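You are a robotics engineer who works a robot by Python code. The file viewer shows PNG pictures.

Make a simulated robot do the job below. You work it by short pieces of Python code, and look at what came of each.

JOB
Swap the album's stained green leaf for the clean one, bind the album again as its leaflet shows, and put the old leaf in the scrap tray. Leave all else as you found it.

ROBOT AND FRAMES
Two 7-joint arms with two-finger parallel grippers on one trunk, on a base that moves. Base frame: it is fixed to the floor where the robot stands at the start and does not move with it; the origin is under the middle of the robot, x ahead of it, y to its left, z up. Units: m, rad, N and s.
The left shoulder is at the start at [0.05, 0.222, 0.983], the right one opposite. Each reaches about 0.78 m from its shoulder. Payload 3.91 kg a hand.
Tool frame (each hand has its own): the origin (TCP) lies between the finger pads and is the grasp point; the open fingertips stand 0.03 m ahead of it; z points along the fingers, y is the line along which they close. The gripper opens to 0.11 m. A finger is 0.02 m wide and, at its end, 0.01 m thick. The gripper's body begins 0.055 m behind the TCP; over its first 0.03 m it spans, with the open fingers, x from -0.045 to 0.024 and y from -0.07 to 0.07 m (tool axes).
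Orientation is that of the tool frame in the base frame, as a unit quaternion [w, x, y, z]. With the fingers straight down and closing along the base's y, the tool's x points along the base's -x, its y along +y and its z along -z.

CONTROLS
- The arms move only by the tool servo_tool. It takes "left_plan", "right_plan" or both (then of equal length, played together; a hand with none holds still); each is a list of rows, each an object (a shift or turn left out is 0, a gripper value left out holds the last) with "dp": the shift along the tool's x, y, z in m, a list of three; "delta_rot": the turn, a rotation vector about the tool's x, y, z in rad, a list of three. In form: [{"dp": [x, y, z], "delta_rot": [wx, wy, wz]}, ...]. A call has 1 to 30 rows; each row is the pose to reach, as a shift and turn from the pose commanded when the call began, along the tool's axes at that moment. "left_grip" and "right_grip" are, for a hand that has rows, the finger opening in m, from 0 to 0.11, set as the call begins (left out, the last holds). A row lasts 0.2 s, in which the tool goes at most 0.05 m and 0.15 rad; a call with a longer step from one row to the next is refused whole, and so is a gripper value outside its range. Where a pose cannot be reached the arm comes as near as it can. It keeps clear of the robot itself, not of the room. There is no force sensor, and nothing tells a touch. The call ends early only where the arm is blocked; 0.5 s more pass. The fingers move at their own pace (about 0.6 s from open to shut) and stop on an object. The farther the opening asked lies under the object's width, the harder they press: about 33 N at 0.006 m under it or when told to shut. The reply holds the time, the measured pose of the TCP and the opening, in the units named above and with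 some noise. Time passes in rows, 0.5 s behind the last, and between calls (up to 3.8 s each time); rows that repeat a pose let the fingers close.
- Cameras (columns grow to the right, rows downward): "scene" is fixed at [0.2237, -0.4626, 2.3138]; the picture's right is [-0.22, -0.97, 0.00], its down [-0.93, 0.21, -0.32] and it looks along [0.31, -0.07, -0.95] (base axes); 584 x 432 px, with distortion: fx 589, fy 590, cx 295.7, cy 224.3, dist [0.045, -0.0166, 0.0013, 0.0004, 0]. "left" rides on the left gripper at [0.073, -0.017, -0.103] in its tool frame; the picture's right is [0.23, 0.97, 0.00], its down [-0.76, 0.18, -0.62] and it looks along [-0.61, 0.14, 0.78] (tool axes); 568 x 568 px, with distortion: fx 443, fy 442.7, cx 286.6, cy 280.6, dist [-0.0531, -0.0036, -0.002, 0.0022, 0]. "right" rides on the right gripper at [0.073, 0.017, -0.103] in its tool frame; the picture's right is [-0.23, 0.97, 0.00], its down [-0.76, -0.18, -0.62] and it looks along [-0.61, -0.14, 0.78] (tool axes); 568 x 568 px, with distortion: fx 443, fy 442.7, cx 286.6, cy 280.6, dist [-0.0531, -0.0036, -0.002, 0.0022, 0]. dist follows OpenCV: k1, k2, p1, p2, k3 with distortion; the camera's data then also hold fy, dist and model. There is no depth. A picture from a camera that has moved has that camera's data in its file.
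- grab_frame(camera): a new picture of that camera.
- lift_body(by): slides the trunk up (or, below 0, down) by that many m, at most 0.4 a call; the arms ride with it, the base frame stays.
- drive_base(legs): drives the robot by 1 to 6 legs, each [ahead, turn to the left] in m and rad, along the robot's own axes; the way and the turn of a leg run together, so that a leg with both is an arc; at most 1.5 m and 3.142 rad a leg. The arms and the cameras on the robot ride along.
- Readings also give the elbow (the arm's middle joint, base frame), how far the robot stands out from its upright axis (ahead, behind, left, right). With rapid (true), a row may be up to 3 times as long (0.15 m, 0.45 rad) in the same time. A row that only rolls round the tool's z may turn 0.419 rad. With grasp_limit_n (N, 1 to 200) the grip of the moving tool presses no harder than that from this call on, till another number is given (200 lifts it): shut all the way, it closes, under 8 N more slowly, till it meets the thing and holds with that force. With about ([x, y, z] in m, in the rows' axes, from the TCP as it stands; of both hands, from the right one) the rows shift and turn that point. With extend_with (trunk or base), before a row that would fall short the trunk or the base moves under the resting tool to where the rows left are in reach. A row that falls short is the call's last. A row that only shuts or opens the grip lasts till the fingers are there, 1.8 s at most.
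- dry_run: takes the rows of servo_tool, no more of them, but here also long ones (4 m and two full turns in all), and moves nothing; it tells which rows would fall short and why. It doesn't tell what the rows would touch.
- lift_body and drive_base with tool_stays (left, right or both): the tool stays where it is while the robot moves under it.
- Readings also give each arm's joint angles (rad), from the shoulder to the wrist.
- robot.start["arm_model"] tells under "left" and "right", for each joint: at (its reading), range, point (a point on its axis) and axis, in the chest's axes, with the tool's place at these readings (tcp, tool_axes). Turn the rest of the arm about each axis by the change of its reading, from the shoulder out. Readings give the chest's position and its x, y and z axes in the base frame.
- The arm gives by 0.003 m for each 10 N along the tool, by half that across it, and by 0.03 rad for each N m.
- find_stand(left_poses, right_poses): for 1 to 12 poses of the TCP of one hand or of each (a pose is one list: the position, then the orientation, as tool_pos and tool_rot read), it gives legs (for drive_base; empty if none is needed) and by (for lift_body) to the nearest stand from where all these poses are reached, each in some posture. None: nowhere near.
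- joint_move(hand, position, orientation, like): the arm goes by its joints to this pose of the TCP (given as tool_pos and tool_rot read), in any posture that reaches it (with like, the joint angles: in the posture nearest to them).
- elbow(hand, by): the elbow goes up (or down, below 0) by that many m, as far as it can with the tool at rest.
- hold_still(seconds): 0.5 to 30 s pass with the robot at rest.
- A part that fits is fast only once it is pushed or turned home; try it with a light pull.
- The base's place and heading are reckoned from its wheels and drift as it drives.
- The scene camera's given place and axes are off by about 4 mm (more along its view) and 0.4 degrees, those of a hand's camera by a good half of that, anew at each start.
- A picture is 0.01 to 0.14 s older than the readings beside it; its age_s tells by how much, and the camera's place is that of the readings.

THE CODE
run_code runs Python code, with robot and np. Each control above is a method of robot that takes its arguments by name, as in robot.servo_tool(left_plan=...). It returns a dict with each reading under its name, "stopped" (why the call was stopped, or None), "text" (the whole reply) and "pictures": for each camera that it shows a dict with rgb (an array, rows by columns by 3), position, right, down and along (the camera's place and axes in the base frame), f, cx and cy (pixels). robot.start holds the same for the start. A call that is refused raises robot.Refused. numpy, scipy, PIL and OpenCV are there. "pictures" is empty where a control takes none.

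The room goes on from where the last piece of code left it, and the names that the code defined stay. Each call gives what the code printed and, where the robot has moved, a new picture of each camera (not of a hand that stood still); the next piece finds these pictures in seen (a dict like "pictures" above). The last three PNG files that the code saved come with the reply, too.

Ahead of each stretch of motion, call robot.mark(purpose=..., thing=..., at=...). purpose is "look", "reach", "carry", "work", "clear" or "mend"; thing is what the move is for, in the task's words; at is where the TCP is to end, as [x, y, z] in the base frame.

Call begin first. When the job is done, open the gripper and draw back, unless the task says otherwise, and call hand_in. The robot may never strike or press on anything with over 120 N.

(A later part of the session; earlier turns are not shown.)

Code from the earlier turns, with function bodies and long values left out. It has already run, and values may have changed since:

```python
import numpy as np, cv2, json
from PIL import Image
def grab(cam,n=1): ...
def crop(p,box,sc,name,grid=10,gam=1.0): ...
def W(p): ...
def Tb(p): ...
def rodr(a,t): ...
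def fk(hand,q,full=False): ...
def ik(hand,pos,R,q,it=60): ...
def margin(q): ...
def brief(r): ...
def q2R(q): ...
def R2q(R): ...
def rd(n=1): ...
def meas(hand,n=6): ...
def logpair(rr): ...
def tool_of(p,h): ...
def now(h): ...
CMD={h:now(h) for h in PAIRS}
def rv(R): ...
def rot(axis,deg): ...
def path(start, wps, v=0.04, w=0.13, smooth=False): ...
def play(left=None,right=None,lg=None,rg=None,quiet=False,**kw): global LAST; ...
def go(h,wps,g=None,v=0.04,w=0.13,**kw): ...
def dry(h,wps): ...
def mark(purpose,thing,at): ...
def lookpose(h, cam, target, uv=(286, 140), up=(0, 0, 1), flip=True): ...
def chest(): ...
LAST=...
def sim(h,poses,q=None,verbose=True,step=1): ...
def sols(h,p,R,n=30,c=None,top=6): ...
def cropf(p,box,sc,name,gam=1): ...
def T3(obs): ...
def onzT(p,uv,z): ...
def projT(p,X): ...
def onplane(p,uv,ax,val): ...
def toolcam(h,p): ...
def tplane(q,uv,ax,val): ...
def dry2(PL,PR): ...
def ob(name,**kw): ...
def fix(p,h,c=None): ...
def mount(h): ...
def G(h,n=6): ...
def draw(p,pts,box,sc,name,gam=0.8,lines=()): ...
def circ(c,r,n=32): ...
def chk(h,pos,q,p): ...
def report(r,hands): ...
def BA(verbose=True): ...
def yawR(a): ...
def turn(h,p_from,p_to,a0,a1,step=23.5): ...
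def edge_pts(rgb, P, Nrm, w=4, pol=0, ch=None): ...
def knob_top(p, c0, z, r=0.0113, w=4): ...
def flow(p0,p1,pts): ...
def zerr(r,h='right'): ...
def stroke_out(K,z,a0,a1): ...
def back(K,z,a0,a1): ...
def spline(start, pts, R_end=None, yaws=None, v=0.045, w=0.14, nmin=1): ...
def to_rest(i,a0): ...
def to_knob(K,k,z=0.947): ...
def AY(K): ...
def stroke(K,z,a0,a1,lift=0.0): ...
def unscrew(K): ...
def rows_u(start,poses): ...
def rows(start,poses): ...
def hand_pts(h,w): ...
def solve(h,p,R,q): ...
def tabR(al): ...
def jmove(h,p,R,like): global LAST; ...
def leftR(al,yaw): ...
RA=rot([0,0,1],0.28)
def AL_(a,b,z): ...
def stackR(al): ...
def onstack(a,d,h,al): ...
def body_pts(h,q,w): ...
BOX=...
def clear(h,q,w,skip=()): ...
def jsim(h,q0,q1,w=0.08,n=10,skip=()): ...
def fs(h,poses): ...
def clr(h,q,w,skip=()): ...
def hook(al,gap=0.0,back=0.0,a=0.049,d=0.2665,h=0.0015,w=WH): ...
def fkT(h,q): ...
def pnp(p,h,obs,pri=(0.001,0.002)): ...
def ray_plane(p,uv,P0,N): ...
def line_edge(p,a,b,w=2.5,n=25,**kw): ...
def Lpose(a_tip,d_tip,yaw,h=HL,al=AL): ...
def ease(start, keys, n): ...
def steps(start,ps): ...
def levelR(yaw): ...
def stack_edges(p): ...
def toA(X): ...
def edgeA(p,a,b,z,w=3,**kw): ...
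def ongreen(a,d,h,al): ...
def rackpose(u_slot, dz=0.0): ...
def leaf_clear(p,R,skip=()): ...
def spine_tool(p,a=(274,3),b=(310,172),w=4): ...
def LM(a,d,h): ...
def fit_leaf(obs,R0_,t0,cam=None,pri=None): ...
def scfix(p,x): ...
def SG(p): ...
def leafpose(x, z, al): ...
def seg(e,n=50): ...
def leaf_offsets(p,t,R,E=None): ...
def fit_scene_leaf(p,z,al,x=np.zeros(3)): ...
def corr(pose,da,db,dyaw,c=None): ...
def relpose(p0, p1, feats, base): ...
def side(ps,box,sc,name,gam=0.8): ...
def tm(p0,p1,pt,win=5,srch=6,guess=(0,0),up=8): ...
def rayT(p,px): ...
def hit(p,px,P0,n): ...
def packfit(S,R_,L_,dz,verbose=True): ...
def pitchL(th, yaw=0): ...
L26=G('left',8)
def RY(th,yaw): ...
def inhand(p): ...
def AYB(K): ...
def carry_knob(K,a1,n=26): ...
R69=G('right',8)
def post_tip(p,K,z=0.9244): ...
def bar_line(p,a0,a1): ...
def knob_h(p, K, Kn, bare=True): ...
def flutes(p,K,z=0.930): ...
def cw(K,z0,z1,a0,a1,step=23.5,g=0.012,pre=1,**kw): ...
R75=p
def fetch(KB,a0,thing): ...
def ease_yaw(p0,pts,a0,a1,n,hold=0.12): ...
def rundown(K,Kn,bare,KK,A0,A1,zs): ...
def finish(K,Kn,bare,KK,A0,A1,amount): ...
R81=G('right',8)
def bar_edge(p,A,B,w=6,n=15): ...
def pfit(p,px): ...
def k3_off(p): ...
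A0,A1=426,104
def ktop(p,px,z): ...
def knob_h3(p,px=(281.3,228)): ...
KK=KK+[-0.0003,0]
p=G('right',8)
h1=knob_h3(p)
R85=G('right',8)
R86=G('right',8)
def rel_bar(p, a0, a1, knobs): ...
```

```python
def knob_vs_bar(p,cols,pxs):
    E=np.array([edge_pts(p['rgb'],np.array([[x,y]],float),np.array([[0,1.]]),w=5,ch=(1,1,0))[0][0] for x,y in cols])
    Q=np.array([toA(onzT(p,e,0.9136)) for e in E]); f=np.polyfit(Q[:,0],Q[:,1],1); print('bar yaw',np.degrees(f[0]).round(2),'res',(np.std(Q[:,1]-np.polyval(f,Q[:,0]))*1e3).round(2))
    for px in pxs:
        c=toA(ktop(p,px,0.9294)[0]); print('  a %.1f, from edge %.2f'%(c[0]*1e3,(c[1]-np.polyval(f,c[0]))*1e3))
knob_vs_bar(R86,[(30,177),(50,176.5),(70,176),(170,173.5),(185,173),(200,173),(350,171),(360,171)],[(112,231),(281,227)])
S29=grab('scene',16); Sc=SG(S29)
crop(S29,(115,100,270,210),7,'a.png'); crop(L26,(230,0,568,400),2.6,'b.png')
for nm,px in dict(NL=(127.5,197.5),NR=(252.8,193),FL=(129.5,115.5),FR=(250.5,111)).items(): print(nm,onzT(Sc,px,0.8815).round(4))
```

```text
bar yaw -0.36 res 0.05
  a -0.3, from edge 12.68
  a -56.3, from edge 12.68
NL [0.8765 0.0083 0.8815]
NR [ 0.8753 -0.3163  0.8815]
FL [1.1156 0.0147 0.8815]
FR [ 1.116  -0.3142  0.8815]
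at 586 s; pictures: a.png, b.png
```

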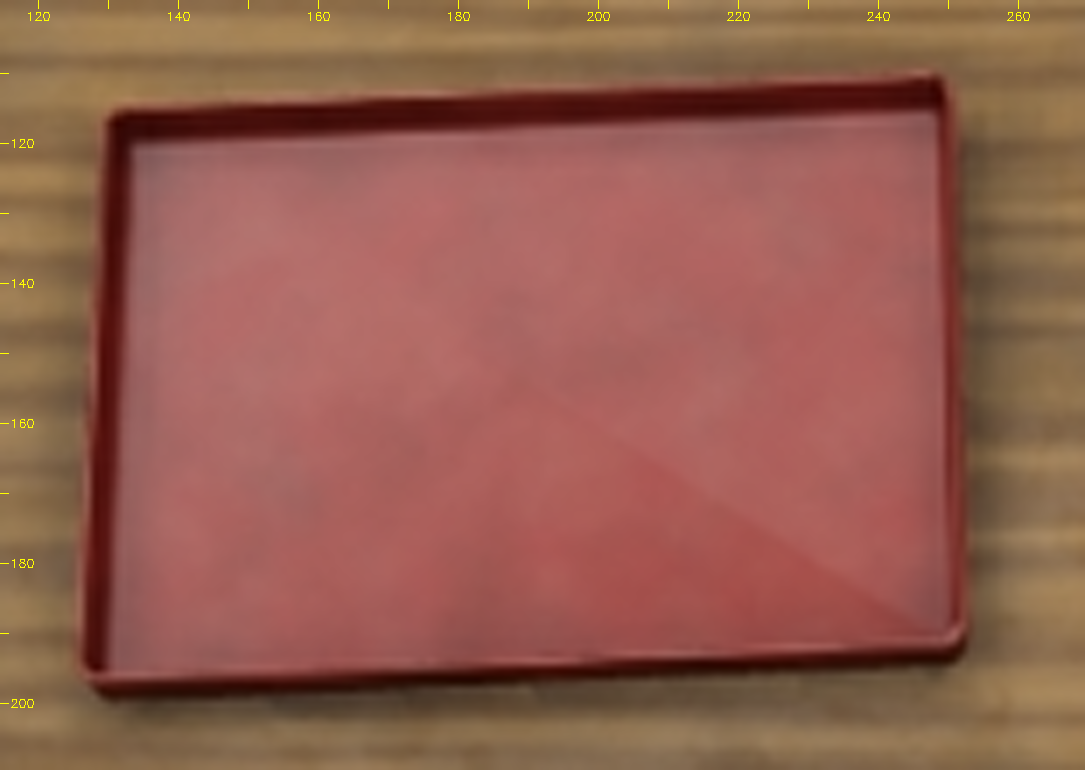

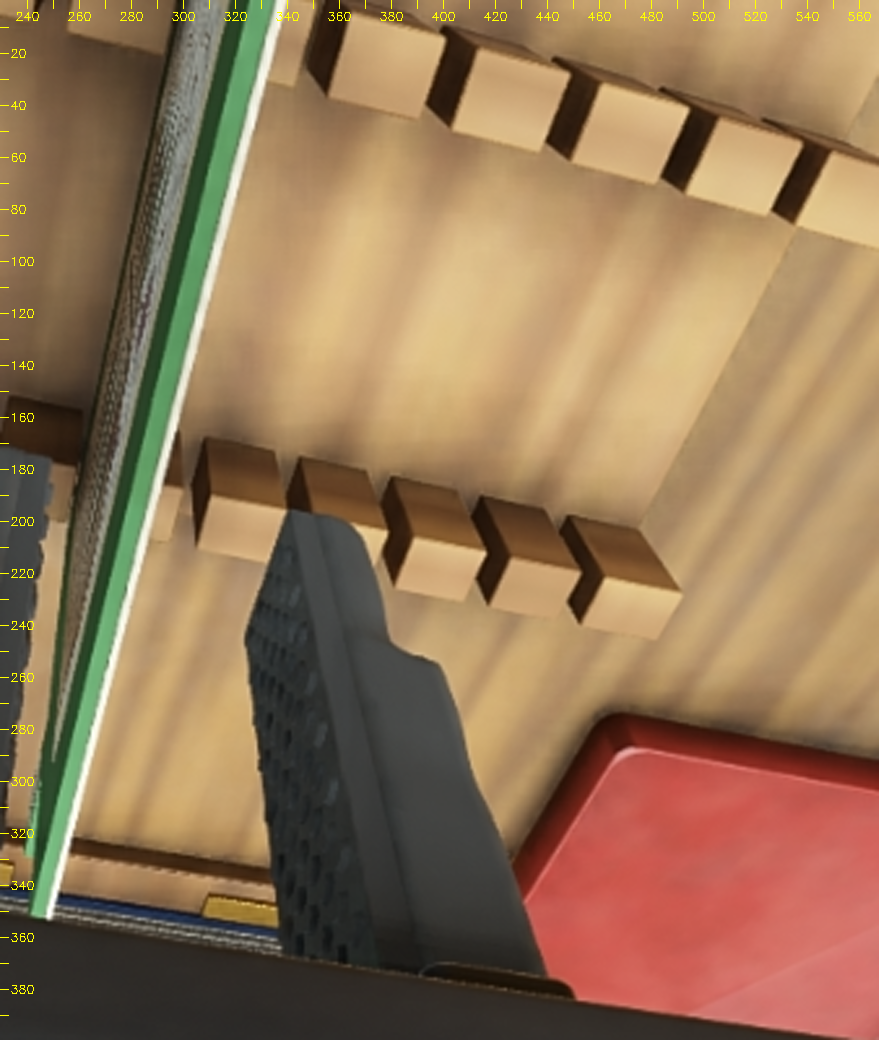

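```python
knob_vs_bar(R81,[(45,137.5),(60,139),(170,155),(185,157),(200,159),(370,185),(400,189.5),(450,198),(500,207)],[(109,204),(283,229)])
print('L26 base left edge',onzT(L26,(520,283.5),0.8615).round(4),'near edge',onzT(L26,(440,308),0.8615).round(4))
for z in (0.8815,0.8865,0.8915): print(z,'rim left',onzT(L26,(520,295.3),z).round(4),'rim near',onzT(L26,(445,322),z).round(4),'| scene near',onzT(Sc,(190,194.3),z).round(4),'left',onzT(Sc,(127.7,160),z).round(4),'far',onzT(Sc,(190,112.7),z).round(4),'right',onzT(Sc,(251.2,150),z).round(4))
print('scene base near',onzT(Sc,(190,197),0.8615).round(4),'floor far',onzT(Sc,(190,117.7),0.8645).round(4),'floor left',onzT(Sc,(131.3,160),0.8645).round(4),'floor right',onzT(Sc,(249,150),0.8645).round(4))
for px in [(337,5),(300,160),(251,348)]: print('leaf back top edge',onzT(L26,px,1.039).round(4))
for px in [(314,5),(280,160),(242,348)]: print('leaf front top edge',onzT(L26,px,1.039).round(4))
print(L26['tool'][0])
Image.fromarray(np.hstack([R69['rgb'],R75['rgb']])).save('a.png')
```

```text
bar yaw -0.4 res 0.04
  a 56.4, from edge 12.90
  a -0.2, from edge 12.84
L26 base left edge [0.9404 0.0135 0.8615] near edge [ 0.876  -0.0346  0.8615]
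0.8815 rim left [0.9313 0.0131 0.8815] rim near [ 0.8759 -0.0354  0.8815] | scene near [ 0.8786 -0.1531  0.8815] left [0.9831 0.0131 0.8815] far [ 1.1176 -0.1492  0.8815] right [ 0.9987 -0.3142  0.8815]
0.8865 rim left [0.9269 0.0165 0.8865] rim near [ 0.8724 -0.0313  0.8865] | scene near [ 0.8766 -0.154   0.8865] left [0.9807 0.0116 0.8865] far [ 1.1148 -0.1502  0.8865] right [ 0.9963 -0.3145  0.8865]
0.8915 rim left [0.9224 0.0199 0.8915] rim near [ 0.8688 -0.0271  0.8915] | scene near [ 0.8746 -0.1549  0.8915] left [0.9784 0.0102 0.8915] far [ 1.1119 -0.1511  0.8915] right [ 0.9939 -0.3149  0.8915]
scene base near [ 0.879  -0.1496  0.8615] floor far [ 1.1118 -0.1463  0.8645] floor left [0.9908 0.0086 0.8645] floor right [ 1.0073 -0.307   0.8645]
leaf back top edge [0.6701 0.2137 1.039 ]
leaf back top edge [0.6716 0.1613 1.039 ]
leaf back top edge [0.6723 0.0548 1.039 ]
leaf front top edge [0.6631 0.2121 1.039 ]
leaf front top edge [0.6642 0.1596 1.039 ]
leaf front top edge [0.6677 0.0537 1.039 ]
[0.6681 0.1556 1.0985]
at 586 s; pictures: a.png
```

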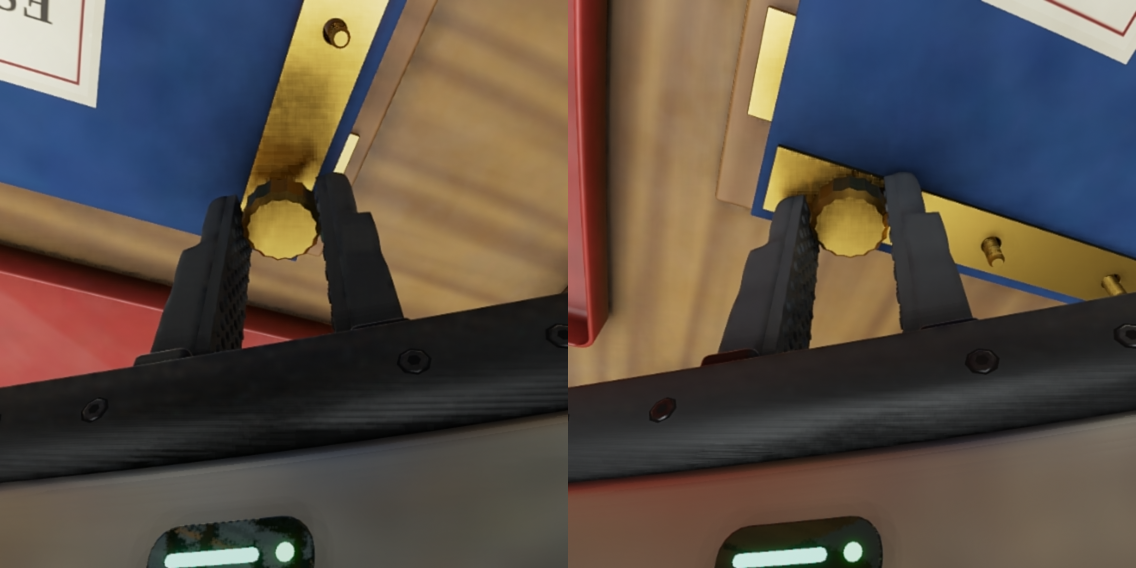

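```python
LL=0.1705; DD=0.028; ZF=0.8645; UB=1.100; VT=-0.150
RP=pitchL(90,0.8); PINCH=np.array([0.6695,0.155,1.039-DD+0.03])
def dirs(th): t=np.radians(th); return np.array([np.cos(t),0,-np.sin(t)]),np.array([np.sin(t),0,np.cos(t)])
def lay(th,dz=0.0):
    d,n=dirs(th); B=np.array([UB,VT,ZF+dz])+n*0.0022; return B-d*(LL-DD+0.03),pitchL(th)
def support(phi,th,dd,w):
    # lower finger's face carries the leaf's near edge, dd from the finger's tip
    d,n=dirs(th); T=np.array([UB,VT,ZF])-dirs(phi)[0]*LL; return T+d*(dd-0.03)+n*w/2,pitchL(th)
kl=[(PINCH+[0,0,0.06],RP),(np.array([0.70,0.125,1.135]),pitchL(76)),(np.array([0.80,-0.03,1.115]),pitchL(48)),(np.array([0.925,-0.14,1.02]),pitchL(32)),lay(30,0.022),lay(30,0.003)]
CAR=ease((PINCH,RP),kl,28); print(steps((PINCH,RP),CAR))
WO=0.09
LOW=ease(lay(30),[support(11,40,0.019,WO),support(6.2,54,0.013,WO)],7)
endp=LOW[-1]; OUT=ease(endp,[(endp[0]+[-0.014,0,0],endp[1]),(endp[0]+[-0.022,0,0.006],endp[1]),(endp[0]+[-0.045,0.0,0.06],endp[1])],8)
BOX['album']=((0.627,-0.39,0.86),(0.806,-0.118,0.93)); BOX['rim']=((0.876,-0.314,0.86),(0.880,0.013,0.883)); BOX['floor']=((0.876,-0.314,0.86),(1.117,0.013,ZF))
LP=np.array([[x,0,z] for x in (-0.135,-0.108,0,0.132) for z in (0.002,0.172)])
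ql=np.array(LAST['left_joint angles'])
DOWN=ease(CMD['left'],[(PINCH,RP)],6)
for tag,seq,w in (('d',DOWN,0.028),('c',CAR,0.004),('l',LOW,WO),('o',OUT,WO)):
    for p,R in seq:
        ql,el=solve('left',p,R,ql); Y=p+LP@R.T; Hn=p+hand_pts('left',w)@R.T
        print(tag,p.round(3),'%.4f'%el,ql.round(2),clear('left',ql,w,skip=('old',)),'leaf low',Y[np.argmin(Y[:,2])].round(3) if tag=='c' else '','hand low',Hn[np.argmin(Hn[:,2])].round(4) if tag in 'lo' else '')
```

```text
(np.float64(0.02952325250388069), np.float64(0.09802669227740678))
d [0.669 0.155 1.095] 0.0001 [ 1.67  1.25 -1.23  1.69  1.66 -1.99 -1.13] rack 0.155 leaf low  hand low 
d [0.669 0.155 1.083] 0.0000 [ 1.64  1.26 -1.24  1.7   1.65 -1.96 -1.12] rack 0.143 leaf low  hand low 
d [0.669 0.155 1.07 ] 0.0000 [ 1.62  1.28 -1.25  1.72  1.64 -1.93 -1.12] rack 0.130 leaf low  hand low 
d [0.669 0.155 1.058] 0.0000 [ 1.59  1.29 -1.26  1.74  1.63 -1.89 -1.12] rack 0.118 leaf low  hand low 
d [0.669 0.155 1.046] 0.0000 [ 1.57  1.3  -1.28  1.75  1.62 -1.86 -1.12] rack 0.106 leaf low  hand low 
d [0.67  0.155 1.041] 0.0000 [ 1.56  1.31 -1.28  1.75  1.62 -1.84 -1.12] rack 0.101 leaf low  hand low 
c [0.67  0.155 1.045] 0.0000 [ 1.57  1.3  -1.28  1.75  1.62 -1.86 -1.12] rack 0.105 leaf low [0.671 0.02  0.873] hand low 
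c [0.67  0.155 1.058] 0.0000 [ 1.59  1.29 -1.26  1.73  1.63 -1.89 -1.12] rack 0.118 leaf low [0.671 0.02  0.886] hand low 
c [0.67  0.155 1.079] 0.0000 [ 1.63  1.27 -1.24  1.71  1.65 -1.95 -1.11] rack 0.138 leaf low [0.671 0.02  0.907] hand low 
c [0.67  0.155 1.099] 0.0000 [ 1.67  1.24 -1.23  1.68  1.66 -2.01 -1.11] rack 0.159 leaf low [0.671 0.02  0.927] hand low 
c [0.672 0.153 1.113] 0.0000 [ 1.75  1.23 -1.27  1.67  1.67 -2.01 -1.11] rack 0.172 leaf low [0.674 0.285 0.941] hand low 
c [0.681 0.144 1.126] 0.0000 [ 1.77  1.22 -1.25  1.68  1.66 -1.97 -1.09] rack 0.185 leaf low [0.697 0.276 0.954] hand low 
c [0.693 0.132 1.134] 0.0000 [ 1.77  1.21 -1.24  1.72  1.63 -1.9  -1.07] rack 0.192 leaf low [0.727 0.264 0.965] hand low 
c [0.704 0.12  1.135] 0.0000 [ 1.77  1.21 -1.23  1.76  1.6  -1.84 -1.04] rack 0.193 leaf low [ 0.75  -0.015  0.969] hand low 
c [0.715 0.105 1.134] 0.0000 [ 1.76  1.19 -1.23  1.79  1.56 -1.77 -0.99] rack 0.192 leaf low [ 0.771 -0.03   0.972] hand low 
c [0.725 0.088 1.133] 0.0000 [ 1.74  1.17 -1.23  1.83  1.52 -1.71 -0.94] rack 0.191 leaf low [ 0.792 -0.047  0.975] hand low 
c [0.736 0.07  1.131] 0.0000 [ 1.73  1.14 -1.24  1.87  1.47 -1.66 -0.88] rack 0.189 leaf low [ 0.813 -0.065  0.977] hand low 
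c [0.748 0.049 1.129] 0.0000 [ 1.72  1.1  -1.25  1.89  1.42 -1.61 -0.82] rack 0.187 leaf low [ 0.833 -0.086  0.98 ] hand low 
c [0.76  0.029 1.126] 0.0000 [ 1.71  1.06 -1.26  1.91  1.35 -1.56 -0.76] rack 0.186 leaf low [ 0.853 -0.106  0.982] hand low 
c [0.772 0.009 1.123] 0.0000 [ 1.69  1.01 -1.28  1.92  1.28 -1.52 -0.7 ] rack 0.186 leaf low [ 0.874 -0.126  0.984] hand low 
c [ 0.785 -0.011  1.119] 0.0000 [ 1.68  0.96 -1.29  1.92  1.2  -1.49 -0.65] album 0.186 leaf low [0.894 0.121 0.986] hand low 
c [ 0.799 -0.029  1.115] 0.0000 [ 1.66  0.9  -1.31  1.91  1.13 -1.45 -0.6 ] album 0.174 leaf low [0.914 0.103 0.987] hand low 
c [ 0.814 -0.046  1.11 ] 0.0000 [ 1.65  0.85 -1.34  1.88  1.05 -1.42 -0.56] album 0.163 leaf low [ 0.935 -0.181  0.987] hand low 
c [ 0.831 -0.065  1.101] 0.0000 [ 1.62  0.78 -1.36  1.85  0.96 -1.38 -0.52] album 0.153 leaf low [ 0.957 -0.2    0.984] hand low 
c [ 0.849 -0.083  1.089] 0.0000 [ 1.59  0.72 -1.39  1.8   0.87 -1.33 -0.48] album 0.145 leaf low [ 0.981 -0.218  0.978] hand low 
c [ 0.868 -0.1    1.075] 0.0000 [ 1.56  0.65 -1.42  1.73  0.78 -1.28 -0.44] album 0.134 leaf low [ 1.004 -0.235  0.969] hand low 
c [ 0.887 -0.116  1.059] 0.0000 [ 1.53  0.59 -1.44  1.66  0.7  -1.23 -0.41] album 0.115 leaf low [ 1.027 -0.251  0.958] hand low 
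c [ 0.906 -0.129  1.041] 0.0000 [ 1.49  0.52 -1.46  1.57  0.62 -1.17 -0.38] album 0.097 leaf low [1.049 0.003 0.945] hand low 
c [ 0.923 -0.139  1.022] 0.0000 [ 1.46  0.47 -1.48  1.48  0.55 -1.11 -0.36] album 0.085 leaf low [ 1.069 -0.007  0.931] hand low 
c [ 0.939 -0.146  1.004] 0.0000 [ 1.42  0.42 -1.5   1.39  0.49 -1.04 -0.34] album 0.077 leaf low [ 1.087 -0.281  0.915] hand low 
c [ 0.95  -0.149  0.985] 0.0000 [ 1.39  0.38 -1.51  1.32  0.45 -0.99 -0.32] album 0.064 leaf low [ 1.099 -0.284  0.899] hand low 
c [ 0.952 -0.15   0.97 ] 0.0000 [ 1.37  0.37 -1.52  1.29  0.41 -0.97 -0.3 ] album 0.054 leaf low [ 1.101 -0.285  0.884] hand low 
c [ 0.952 -0.15   0.959] 0.0002 [ 1.35  0.36 -1.53  1.28  0.39 -0.95 -0.28] album 0.047 leaf low [ 1.101 -0.285  0.873] hand low 
c [ 0.952 -0.15   0.956] 0.0000 [ 1.34  0.36 -1.53  1.27  0.39 -0.95 -0.28] album 0.045 leaf low [ 1.101 -0.285  0.87 ] hand low 
l [ 0.952 -0.15   0.95 ] 0.0002 [ 1.34  0.36 -1.53  1.26  0.42 -0.94 -0.3 ] floor 0.023 leaf low  hand low [ 0.9487 -0.14    0.8878]
l [ 0.952 -0.15   0.945] 0.0000 [ 1.36  0.34 -1.53  1.22  0.52 -0.95 -0.37] floor 0.018 leaf low  hand low [ 0.945  -0.14    0.8825]
l [ 0.953 -0.15   0.939] 0.0000 [ 1.37  0.32 -1.53  1.16  0.63 -0.96 -0.45] floor 0.013 leaf low  hand low [ 0.9411 -0.14    0.8776]
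l [ 0.954 -0.15   0.934] 0.0000 [ 1.38  0.29 -1.52  1.1   0.74 -0.98 -0.53] floor 0.009 leaf low  hand low [ 0.9374 -0.14    0.8734]
l [ 0.955 -0.15   0.929] 0.0000 [ 1.39  0.25 -1.51  1.02  0.84 -1.   -0.63] floor 0.005 leaf low  hand low [ 0.934  -0.14    0.8699]
l [ 0.956 -0.15   0.925] 0.0000 [ 1.4   0.21 -1.49  0.93  0.93 -1.02 -0.72] floor 0.003 leaf low  hand low [ 0.9311 -0.14    0.8673]
l [ 0.957 -0.15   0.923] 0.0000 [ 1.4   0.2  -1.48  0.89  0.96 -1.04 -0.76] floor 0.002 leaf low  hand low [ 0.93   -0.14    0.8665]
o [ 0.953 -0.15   0.923] 0.0000 [ 1.4   0.21 -1.49  0.93  0.96 -1.05 -0.74] floor 0.002 leaf low  hand low [ 0.9257 -0.14    0.8665]
o [ 0.942 -0.15   0.923] 0.0000 [ 1.4   0.25 -1.49  1.02  0.94 -1.07 -0.69] floor 0.002 leaf low  hand low [ 0.9147 -0.14    0.8668]
o [ 0.932 -0.15   0.932] 0.0000 [ 1.41  0.29 -1.49  1.09  0.93 -1.1  -0.65] floor 0.011 leaf low  hand low [ 0.9055 -0.14    0.8756]
o [ 0.925 -0.15   0.942] 0.0000 [ 1.42  0.31 -1.49  1.15  0.93 -1.14 -0.63] rim 0.019 leaf low  hand low [ 0.8984 -0.14    0.8855]
o [ 0.919 -0.15   0.953] 0.0000 [ 1.44  0.33 -1.48  1.2   0.94 -1.17 -0.62] rim 0.018 leaf low  hand low [ 0.8923 -0.14    0.8967]
o [ 0.915 -0.15   0.966] 0.0000 [ 1.46  0.34 -1.48  1.23  0.95 -1.2  -0.61] rim 0.027 leaf low  hand low [ 0.8877 -0.14    0.9093]
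o [ 0.912 -0.15   0.978] 0.0002 [ 1.48  0.35 -1.47  1.25  0.96 -1.22 -0.61] rim 0.039 leaf low  hand low [ 0.8854 -0.14    0.9218]
o [ 0.912 -0.15   0.983] 0.0000 [ 1.48  0.35 -1.46  1.25  0.97 -1.23 -0.61] rim 0.044 leaf low  hand low [ 0.885  -0.14    0.9265]
at 586 s; pictures: none, as the robot has not moved
```

```python
p0=CMD['right'][0]; RPARK=np.array([0.66,-0.56,1.07])
PR=[CMD['right']]+ease_yaw(p0,[p0+[0,0,0.03],[0.66,-0.24,1.02],RPARK],102,120,17)
PL=[CMD['left']]*10+ease(CMD['left'],[(PINCH,RP)],8)
print(steps(CMD['right'],PR)); assert dry2(PL,PR)
mark('reach','old green leaf',PINCH)
r=play(left=PL,right=PR,rg=0.036)
L27=G('left',8); S30=grab('scene',16)
crop(S30,(160,200,300,305),7,'a.png')
for px in [(337,5),(300,160),(251,348)]: pass
crop(L27,(180,60,420,380),3,'b.png')
```

```text
(np.float64(0.04241041822869833), np.float64(0.025297334344204836))
every row is in reach
t=589.8
 left cmd [0.6695 0.155  1.041 ] err pic [-1.2 -1.9 -0.5] rd [-0.8 -0.6  0.8] rot [-0.1  0.3  0.3] open 0.0283 q [ 1.54  1.3  -1.26  1.75  1.62 -1.85 -1.11]
 right cmd [ 0.66 -0.56  1.07] err pic [0.5 0.1 0.5] rd [-0.4  0.2 -0.2] rot [ 0.2 -0.1 -0.4] open 0.0360 q [ 1.72  1.2  -1.36  1.94 -1.39  1.87  1.84]
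at 590 s; pictures: scene, right, left, a.png, b.png
```

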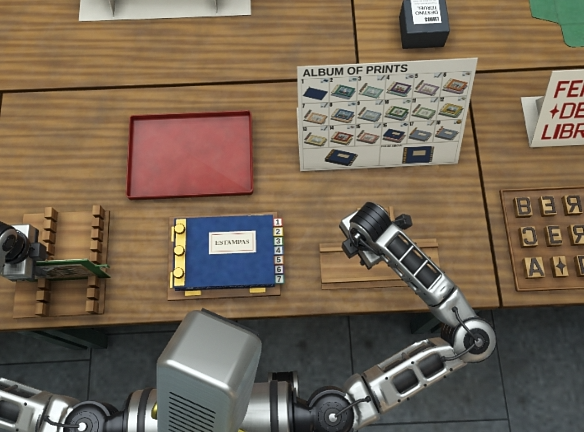

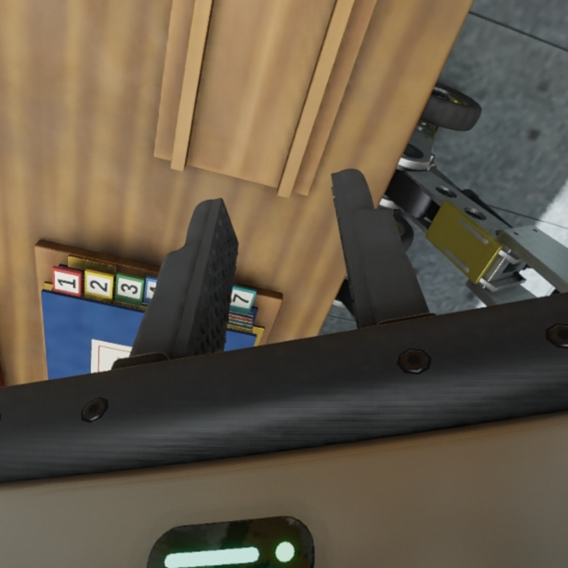

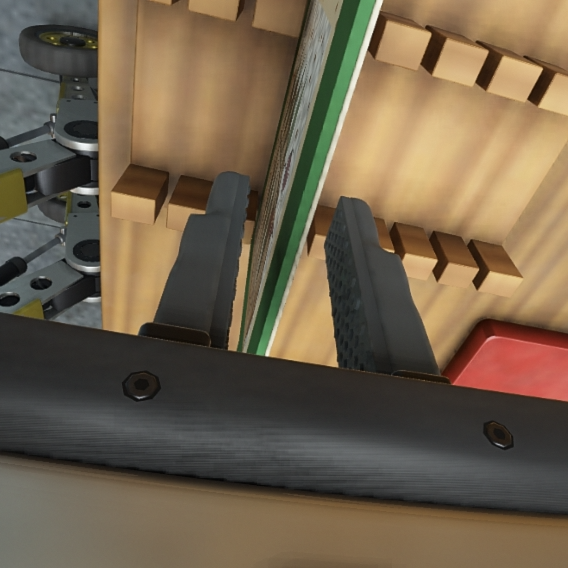

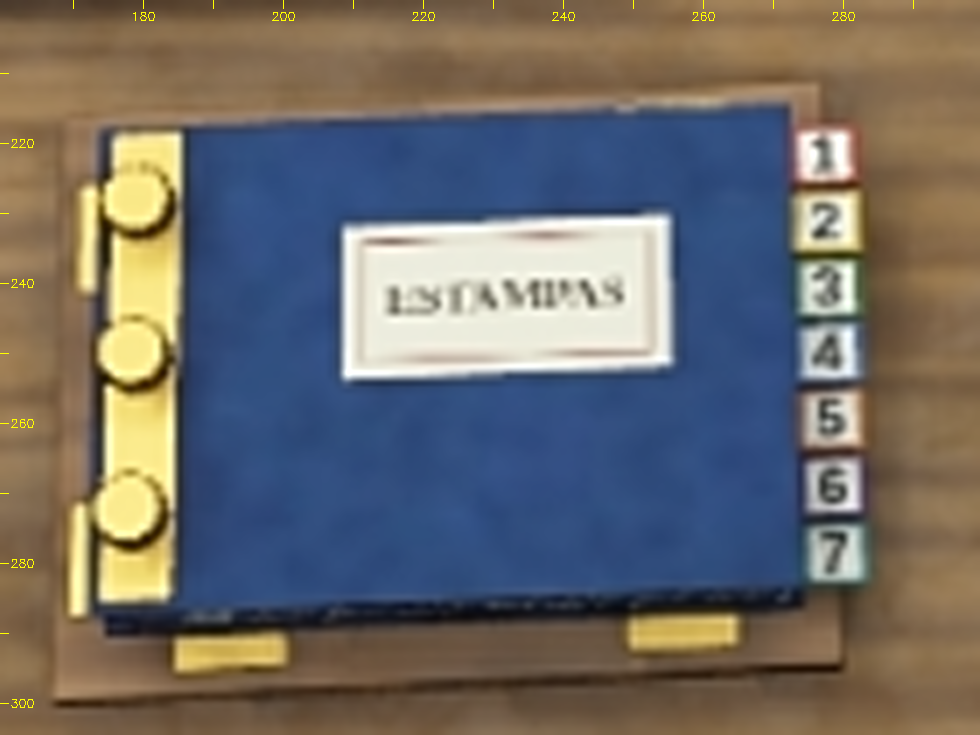

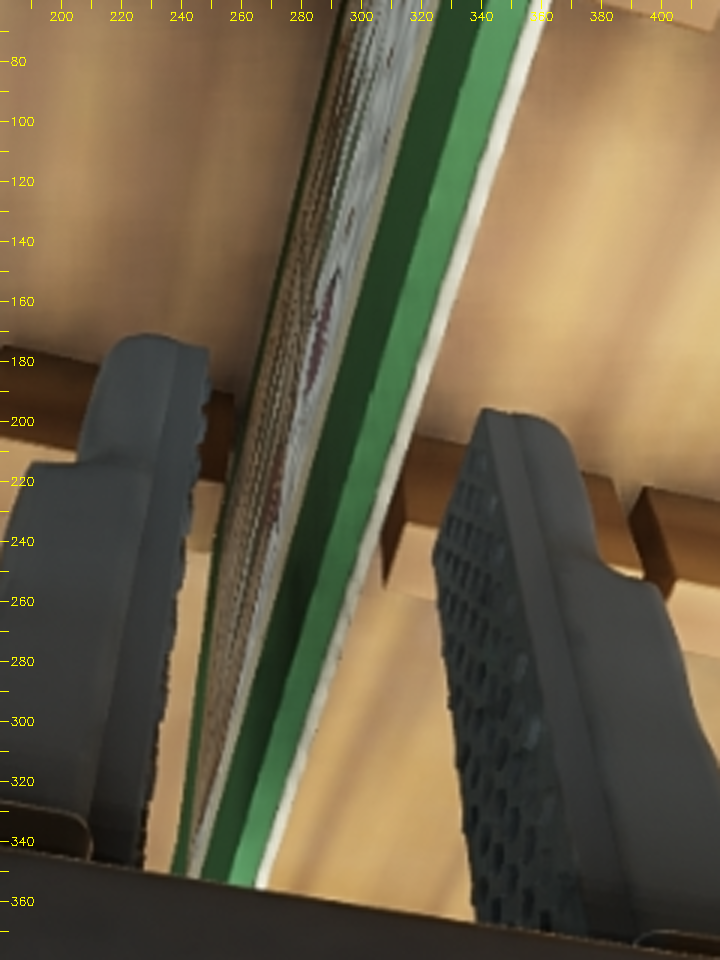

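```python
e1=onzT(L27,(297.5,258),1.039); e0=onzT(L27,(285,256),1.039); off=(e0+e1)/2-L27['tool'][0]; print(e0,e1,off*1e3)
assert abs(off[0])<0.003
pin=PINCH+[off[0],0,0]
r=play(left=[(pin,RP)]*3,lg=0.0,grasp_limit_n=40)
L28=G('left',6); assert 0.0008<r['left_opening']<0.0055
kl=[(pin+[0,0,0.058],RP),(np.array([0.70,0.125,1.133]),pitchL(76)),(np.array([0.80,-0.03,1.115]),pitchL(48)),(np.array([0.925,-0.14,1.02]),pitchL(32)),lay(30,0.024),lay(30,0.007)]
CAR=ease(CMD['left'],kl,29); print(steps(CMD['left'],CAR))
t=robot.dry_run(left_plan=rows(CMD['left'],CAR))['text']; assert 'short' not in t,t
mark('carry','old green leaf',lay(30)[0])
r=play(left=CAR)
L29=G('left',8); S31=grab('scene',16)
Image.fromarray(np.hstack([L28['rgb'],L29['rgb']])).save('a.png'); crop(S31,(115,100,270,230),7,'b.png')
```

```text
[0.6669 0.1543 1.039 ] [0.6705 0.1545 1.039 ] [ 0.428   1.3623 -1.5046]
t=590.8
 left cmd [0.6699 0.155  1.041 ] err pic [-0.4 -1.9  0.2] rd [ 0.6 -1.1 -0.3] rot [-0.1  0.1  0.2] open 0.0040 q [ 1.54  1.3  -1.26  1.74  1.62 -1.85 -1.12]
(np.float64(0.02833098063955941), np.float64(0.09439508627123758))
t=597.0
 left cmd [ 0.9517 -0.15    0.9597] err pic [-0.9 -0.2 -1.2] rd [-0.1  1.4 -0.6] rot [-0.1  0.2  0.3] open 0.0040 q [ 1.31  0.36 -1.47  1.28  0.38 -0.96 -0.32]
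at 597 s; pictures: scene, left, a.png, b.png
```

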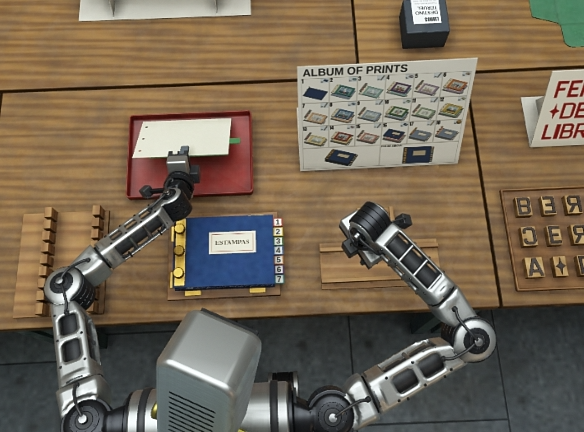

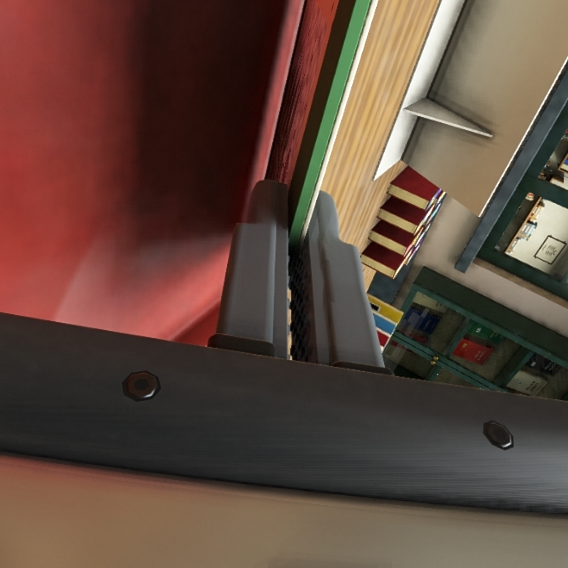

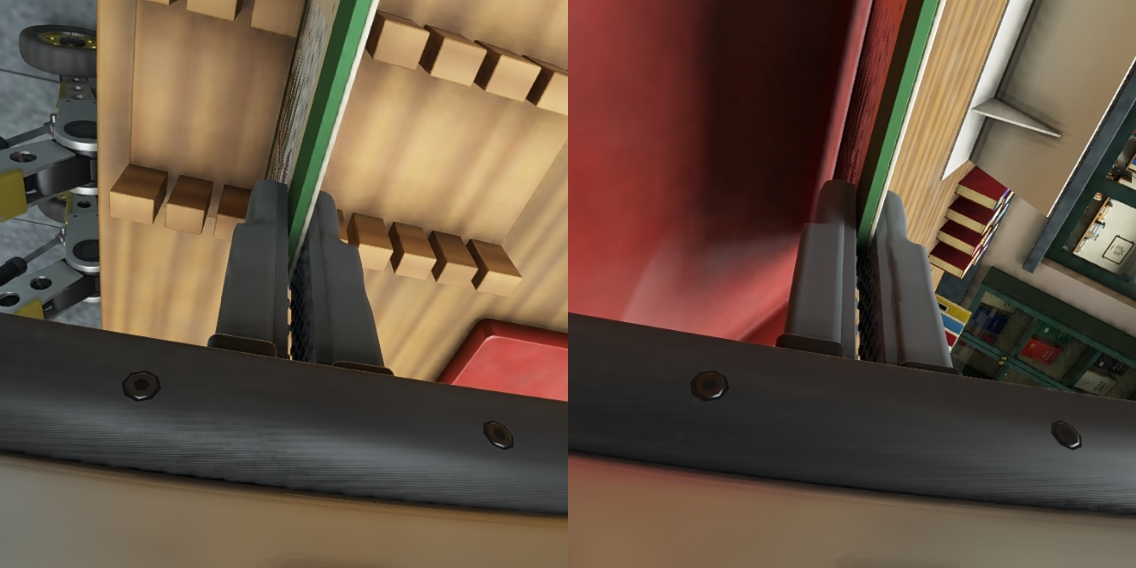

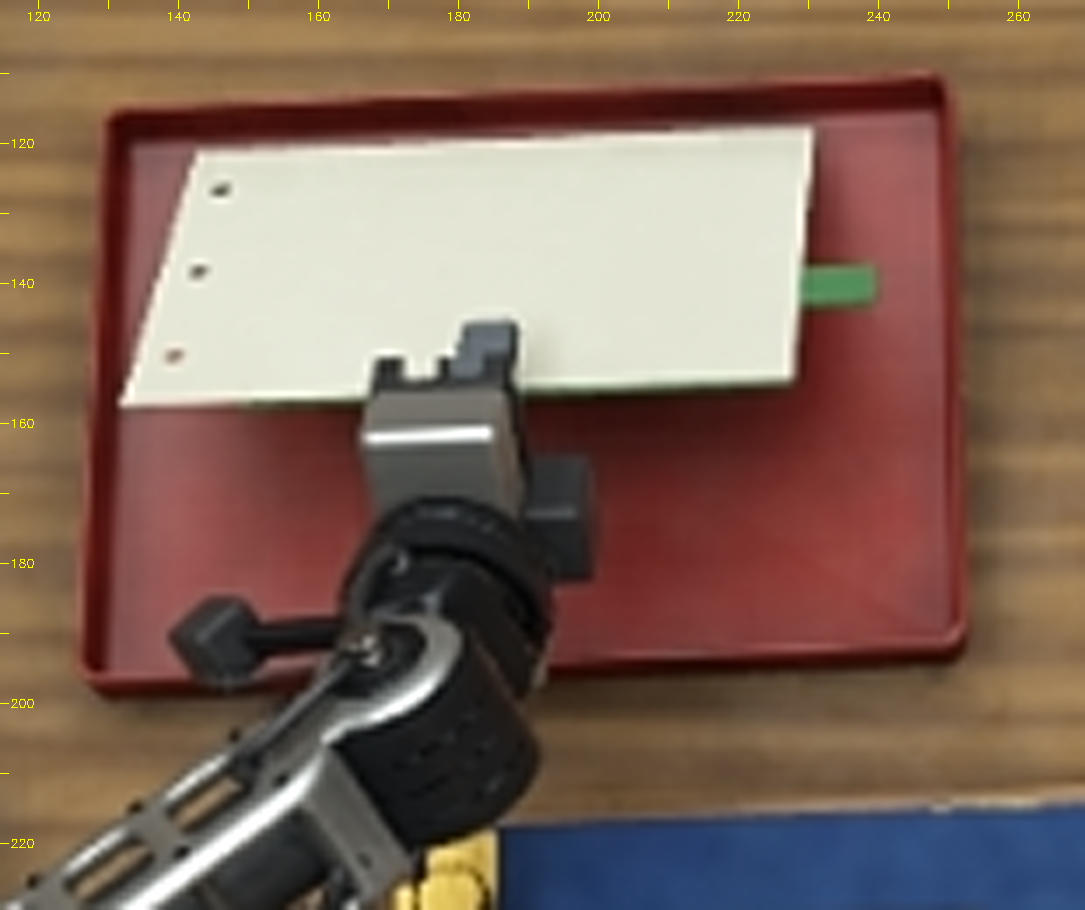

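```python
Sc=SG(S31)
fa=onzT(Sc,(142.7,121.3),0.8745); fb=onzT(Sc,(230.7,117.7),0.8745); print(fa,fb,onzT(Sc,(131.7,157.7),0.960),onzT(Sc,(228,154),0.960),onzT(Sc,(239.3,140),0.93))
assert max(fa[0],fb[0])<1.107 and fa[1]<0.0
r=play(left=ease(CMD['left'],[lay(30,0.0012)],3))
L30=G('left',6); side([L29,L30],(240,0,400,240),3.5,'a.png',gam=0.6)
p1=CMD['left']
LOW=[p1]*3+ease(p1,[support(11,40,0.019,WO),support(7.2,53,0.014,WO)],8); print(steps(p1,LOW))
t=robot.dry_run(left_plan=rows(CMD['left'],LOW))['text']; assert 'short' not in t,t
r=play(left=LOW,lg=WO)
L31=G('left',8); S32=grab('scene',16); crop(S32,(115,100,270,230),7,'b.png')
Image.fromarray(L31['rgb']).resize((1000,1000),Image.BICUBIC).save('c.png')
```

```text
[ 1.1004 -0.0198  0.8745] [ 1.1016 -0.2593  0.8745] [ 0.9516 -0.02    0.96  ] [ 0.9518 -0.2611  0.96  ] [ 1.0049 -0.2872  0.93  ]
t=598.1
 left cmd [ 0.9517 -0.15    0.9539] err pic [-0.2 -0.6 -1.1] rd [-0.9  0.2 -0.2] rot [-0.1  0.2  0.3] open 0.0040 q [ 1.32  0.36 -1.5   1.27  0.38 -0.95 -0.3 ]
(np.float64(0.005190278075674287), np.float64(0.06495124960285549))
t=601.4
 left cmd [ 0.9572 -0.15    0.9257] err pic [-0.6 -0.5  0.3] rd [ 0.1 -0.7  1.3] rot [-0.2 -0.   0.2] open 0.0896 q [ 1.38  0.2  -1.43  0.91  0.91 -1.05 -0.76]
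at 601 s; pictures: scene, left, a.png, b.png, c.png
```

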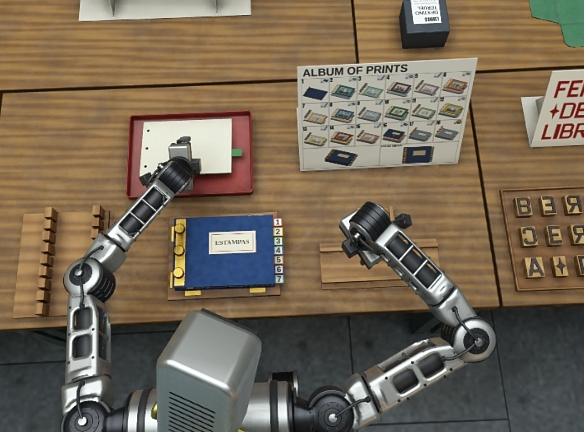

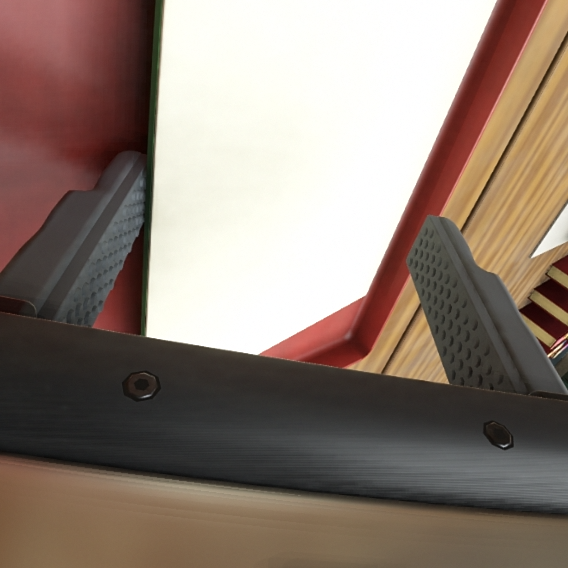

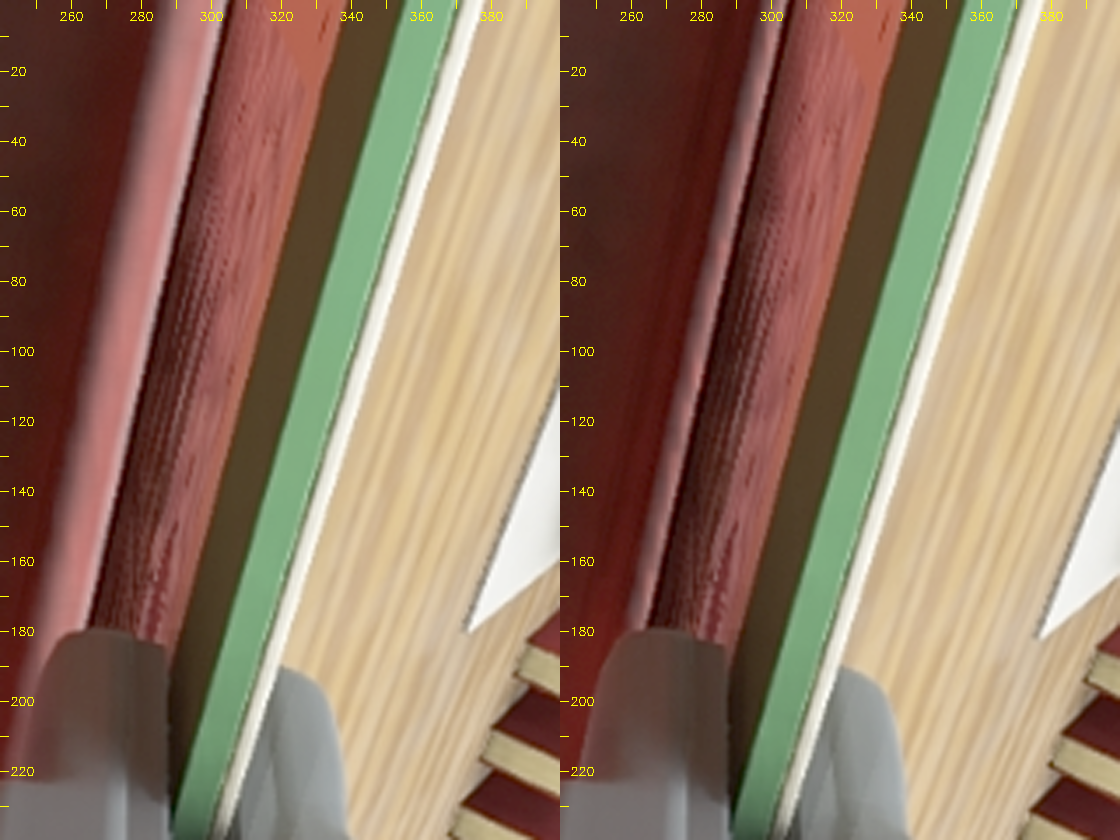

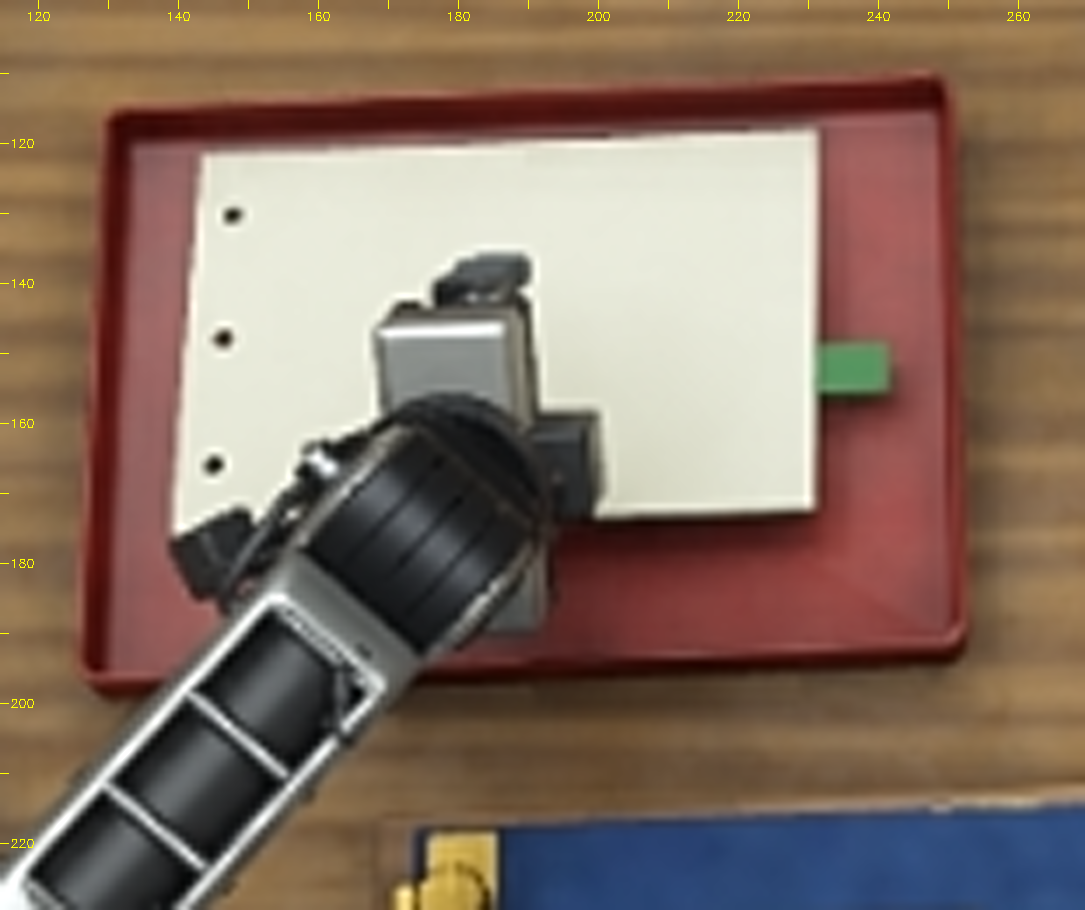

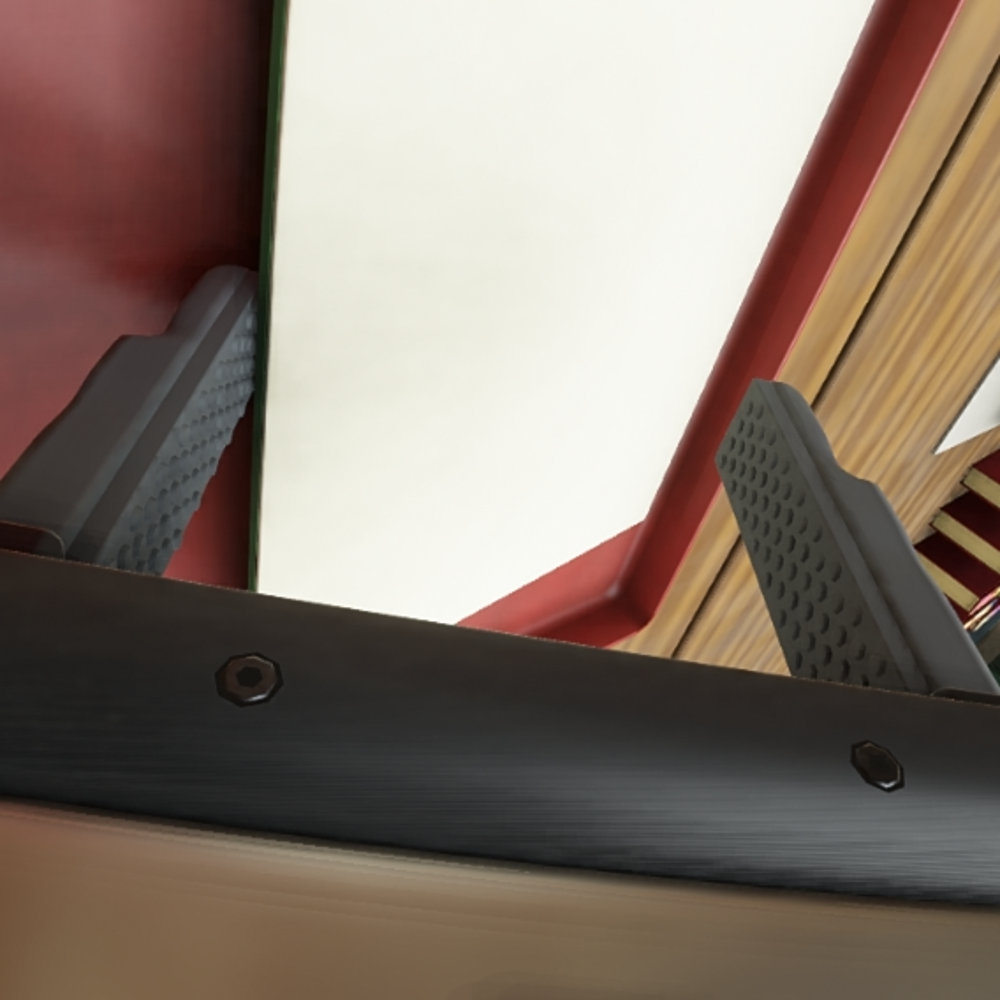

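```python
e=CMD['left']; LPARK=(np.array([0.76,0.10,1.10]),pitchL(58,8))
O1=path(e,[(e[0]+[-0.015,0,-0.002],e[1],0.004)])
O2=ease(O1[-1],[(e[0]+[-0.026,0,0.02],e[1]),(e[0]+[-0.05,0.015,0.085],e[1]),LPARK],16)
ps=O1+O2; print(steps(e,ps))
ql=np.array(LAST['left_joint angles']); BOX.pop('old',None)
for p,R in ps:
    ql,el=solve('left',p,R,ql); print(p.round(3),'%.4f'%el,clear('left',ql,WO),end=' | ')
t=robot.dry_run(left_plan=rows(CMD['left'],ps))['text']; assert 'short' not in t,t
mark('clear','old green leaf',LPARK[0])
r=play(left=ps)
S33=grab('scene',16); L32=G('left',6)
Image.fromarray(S33['rgb']).resize((1168,864),Image.BICUBIC).save('a.png'); crop(S33,(115,100,300,305),5,'b.png')
```

```text
(np.float64(0.0357698420317838), np.float64(0.025509957917816635))
[ 0.953 -0.15   0.925] 0.0000 floor 0.004 | [ 0.95  -0.15   0.925] 0.0000 floor 0.003 | [ 0.946 -0.15   0.924] 0.0000 floor 0.003 | [ 0.942 -0.15   0.924] 0.0000 floor 0.002 | [ 0.94  -0.15   0.928] 0.0000 floor 0.007 | [ 0.932 -0.15   0.943] 0.0000 floor 0.021 | [ 0.923 -0.148  0.969] 0.0000 rim 0.034 | [ 0.912 -0.139  1.002] 0.0000 rim 0.062 | [ 0.9   -0.129  1.02 ] 0.0000 album 0.070 | [ 0.887 -0.116  1.035] 0.0000 album 0.072 | [ 0.873 -0.1    1.048] 0.0000 album 0.074 | [ 0.86  -0.082  1.06 ] 0.0000 album 0.083 | [ 0.845 -0.061  1.071] 0.0000 album 0.097 | [ 0.831 -0.037  1.08 ] 0.0000 album 0.117 | [ 0.816 -0.01   1.088] 0.0000 rack 0.137 | [0.8   0.019 1.094] 0.0000 rack 0.133 | [0.784 0.051 1.098] 0.0000 rack 0.133 | [0.771 0.077 1.1  ] 0.0000 rack 0.135 | [0.763 0.094 1.1  ] 0.0000 rack 0.135 | [0.76 0.1  1.1 ] 0.0000 rack 0.135 | t=605.9
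 left cmd [0.76 0.1  1.1 ] err pic [ 0.8 -1.5 -1.6] rd [-0.1 -0.5  0. ] rot [-0.  -0.1  0.2] open 0.0896 q [ 1.6   1.2  -1.23  1.88  1.29 -1.52 -0.8 ]
at 606 s; pictures: scene, left, a.png, b.png
```

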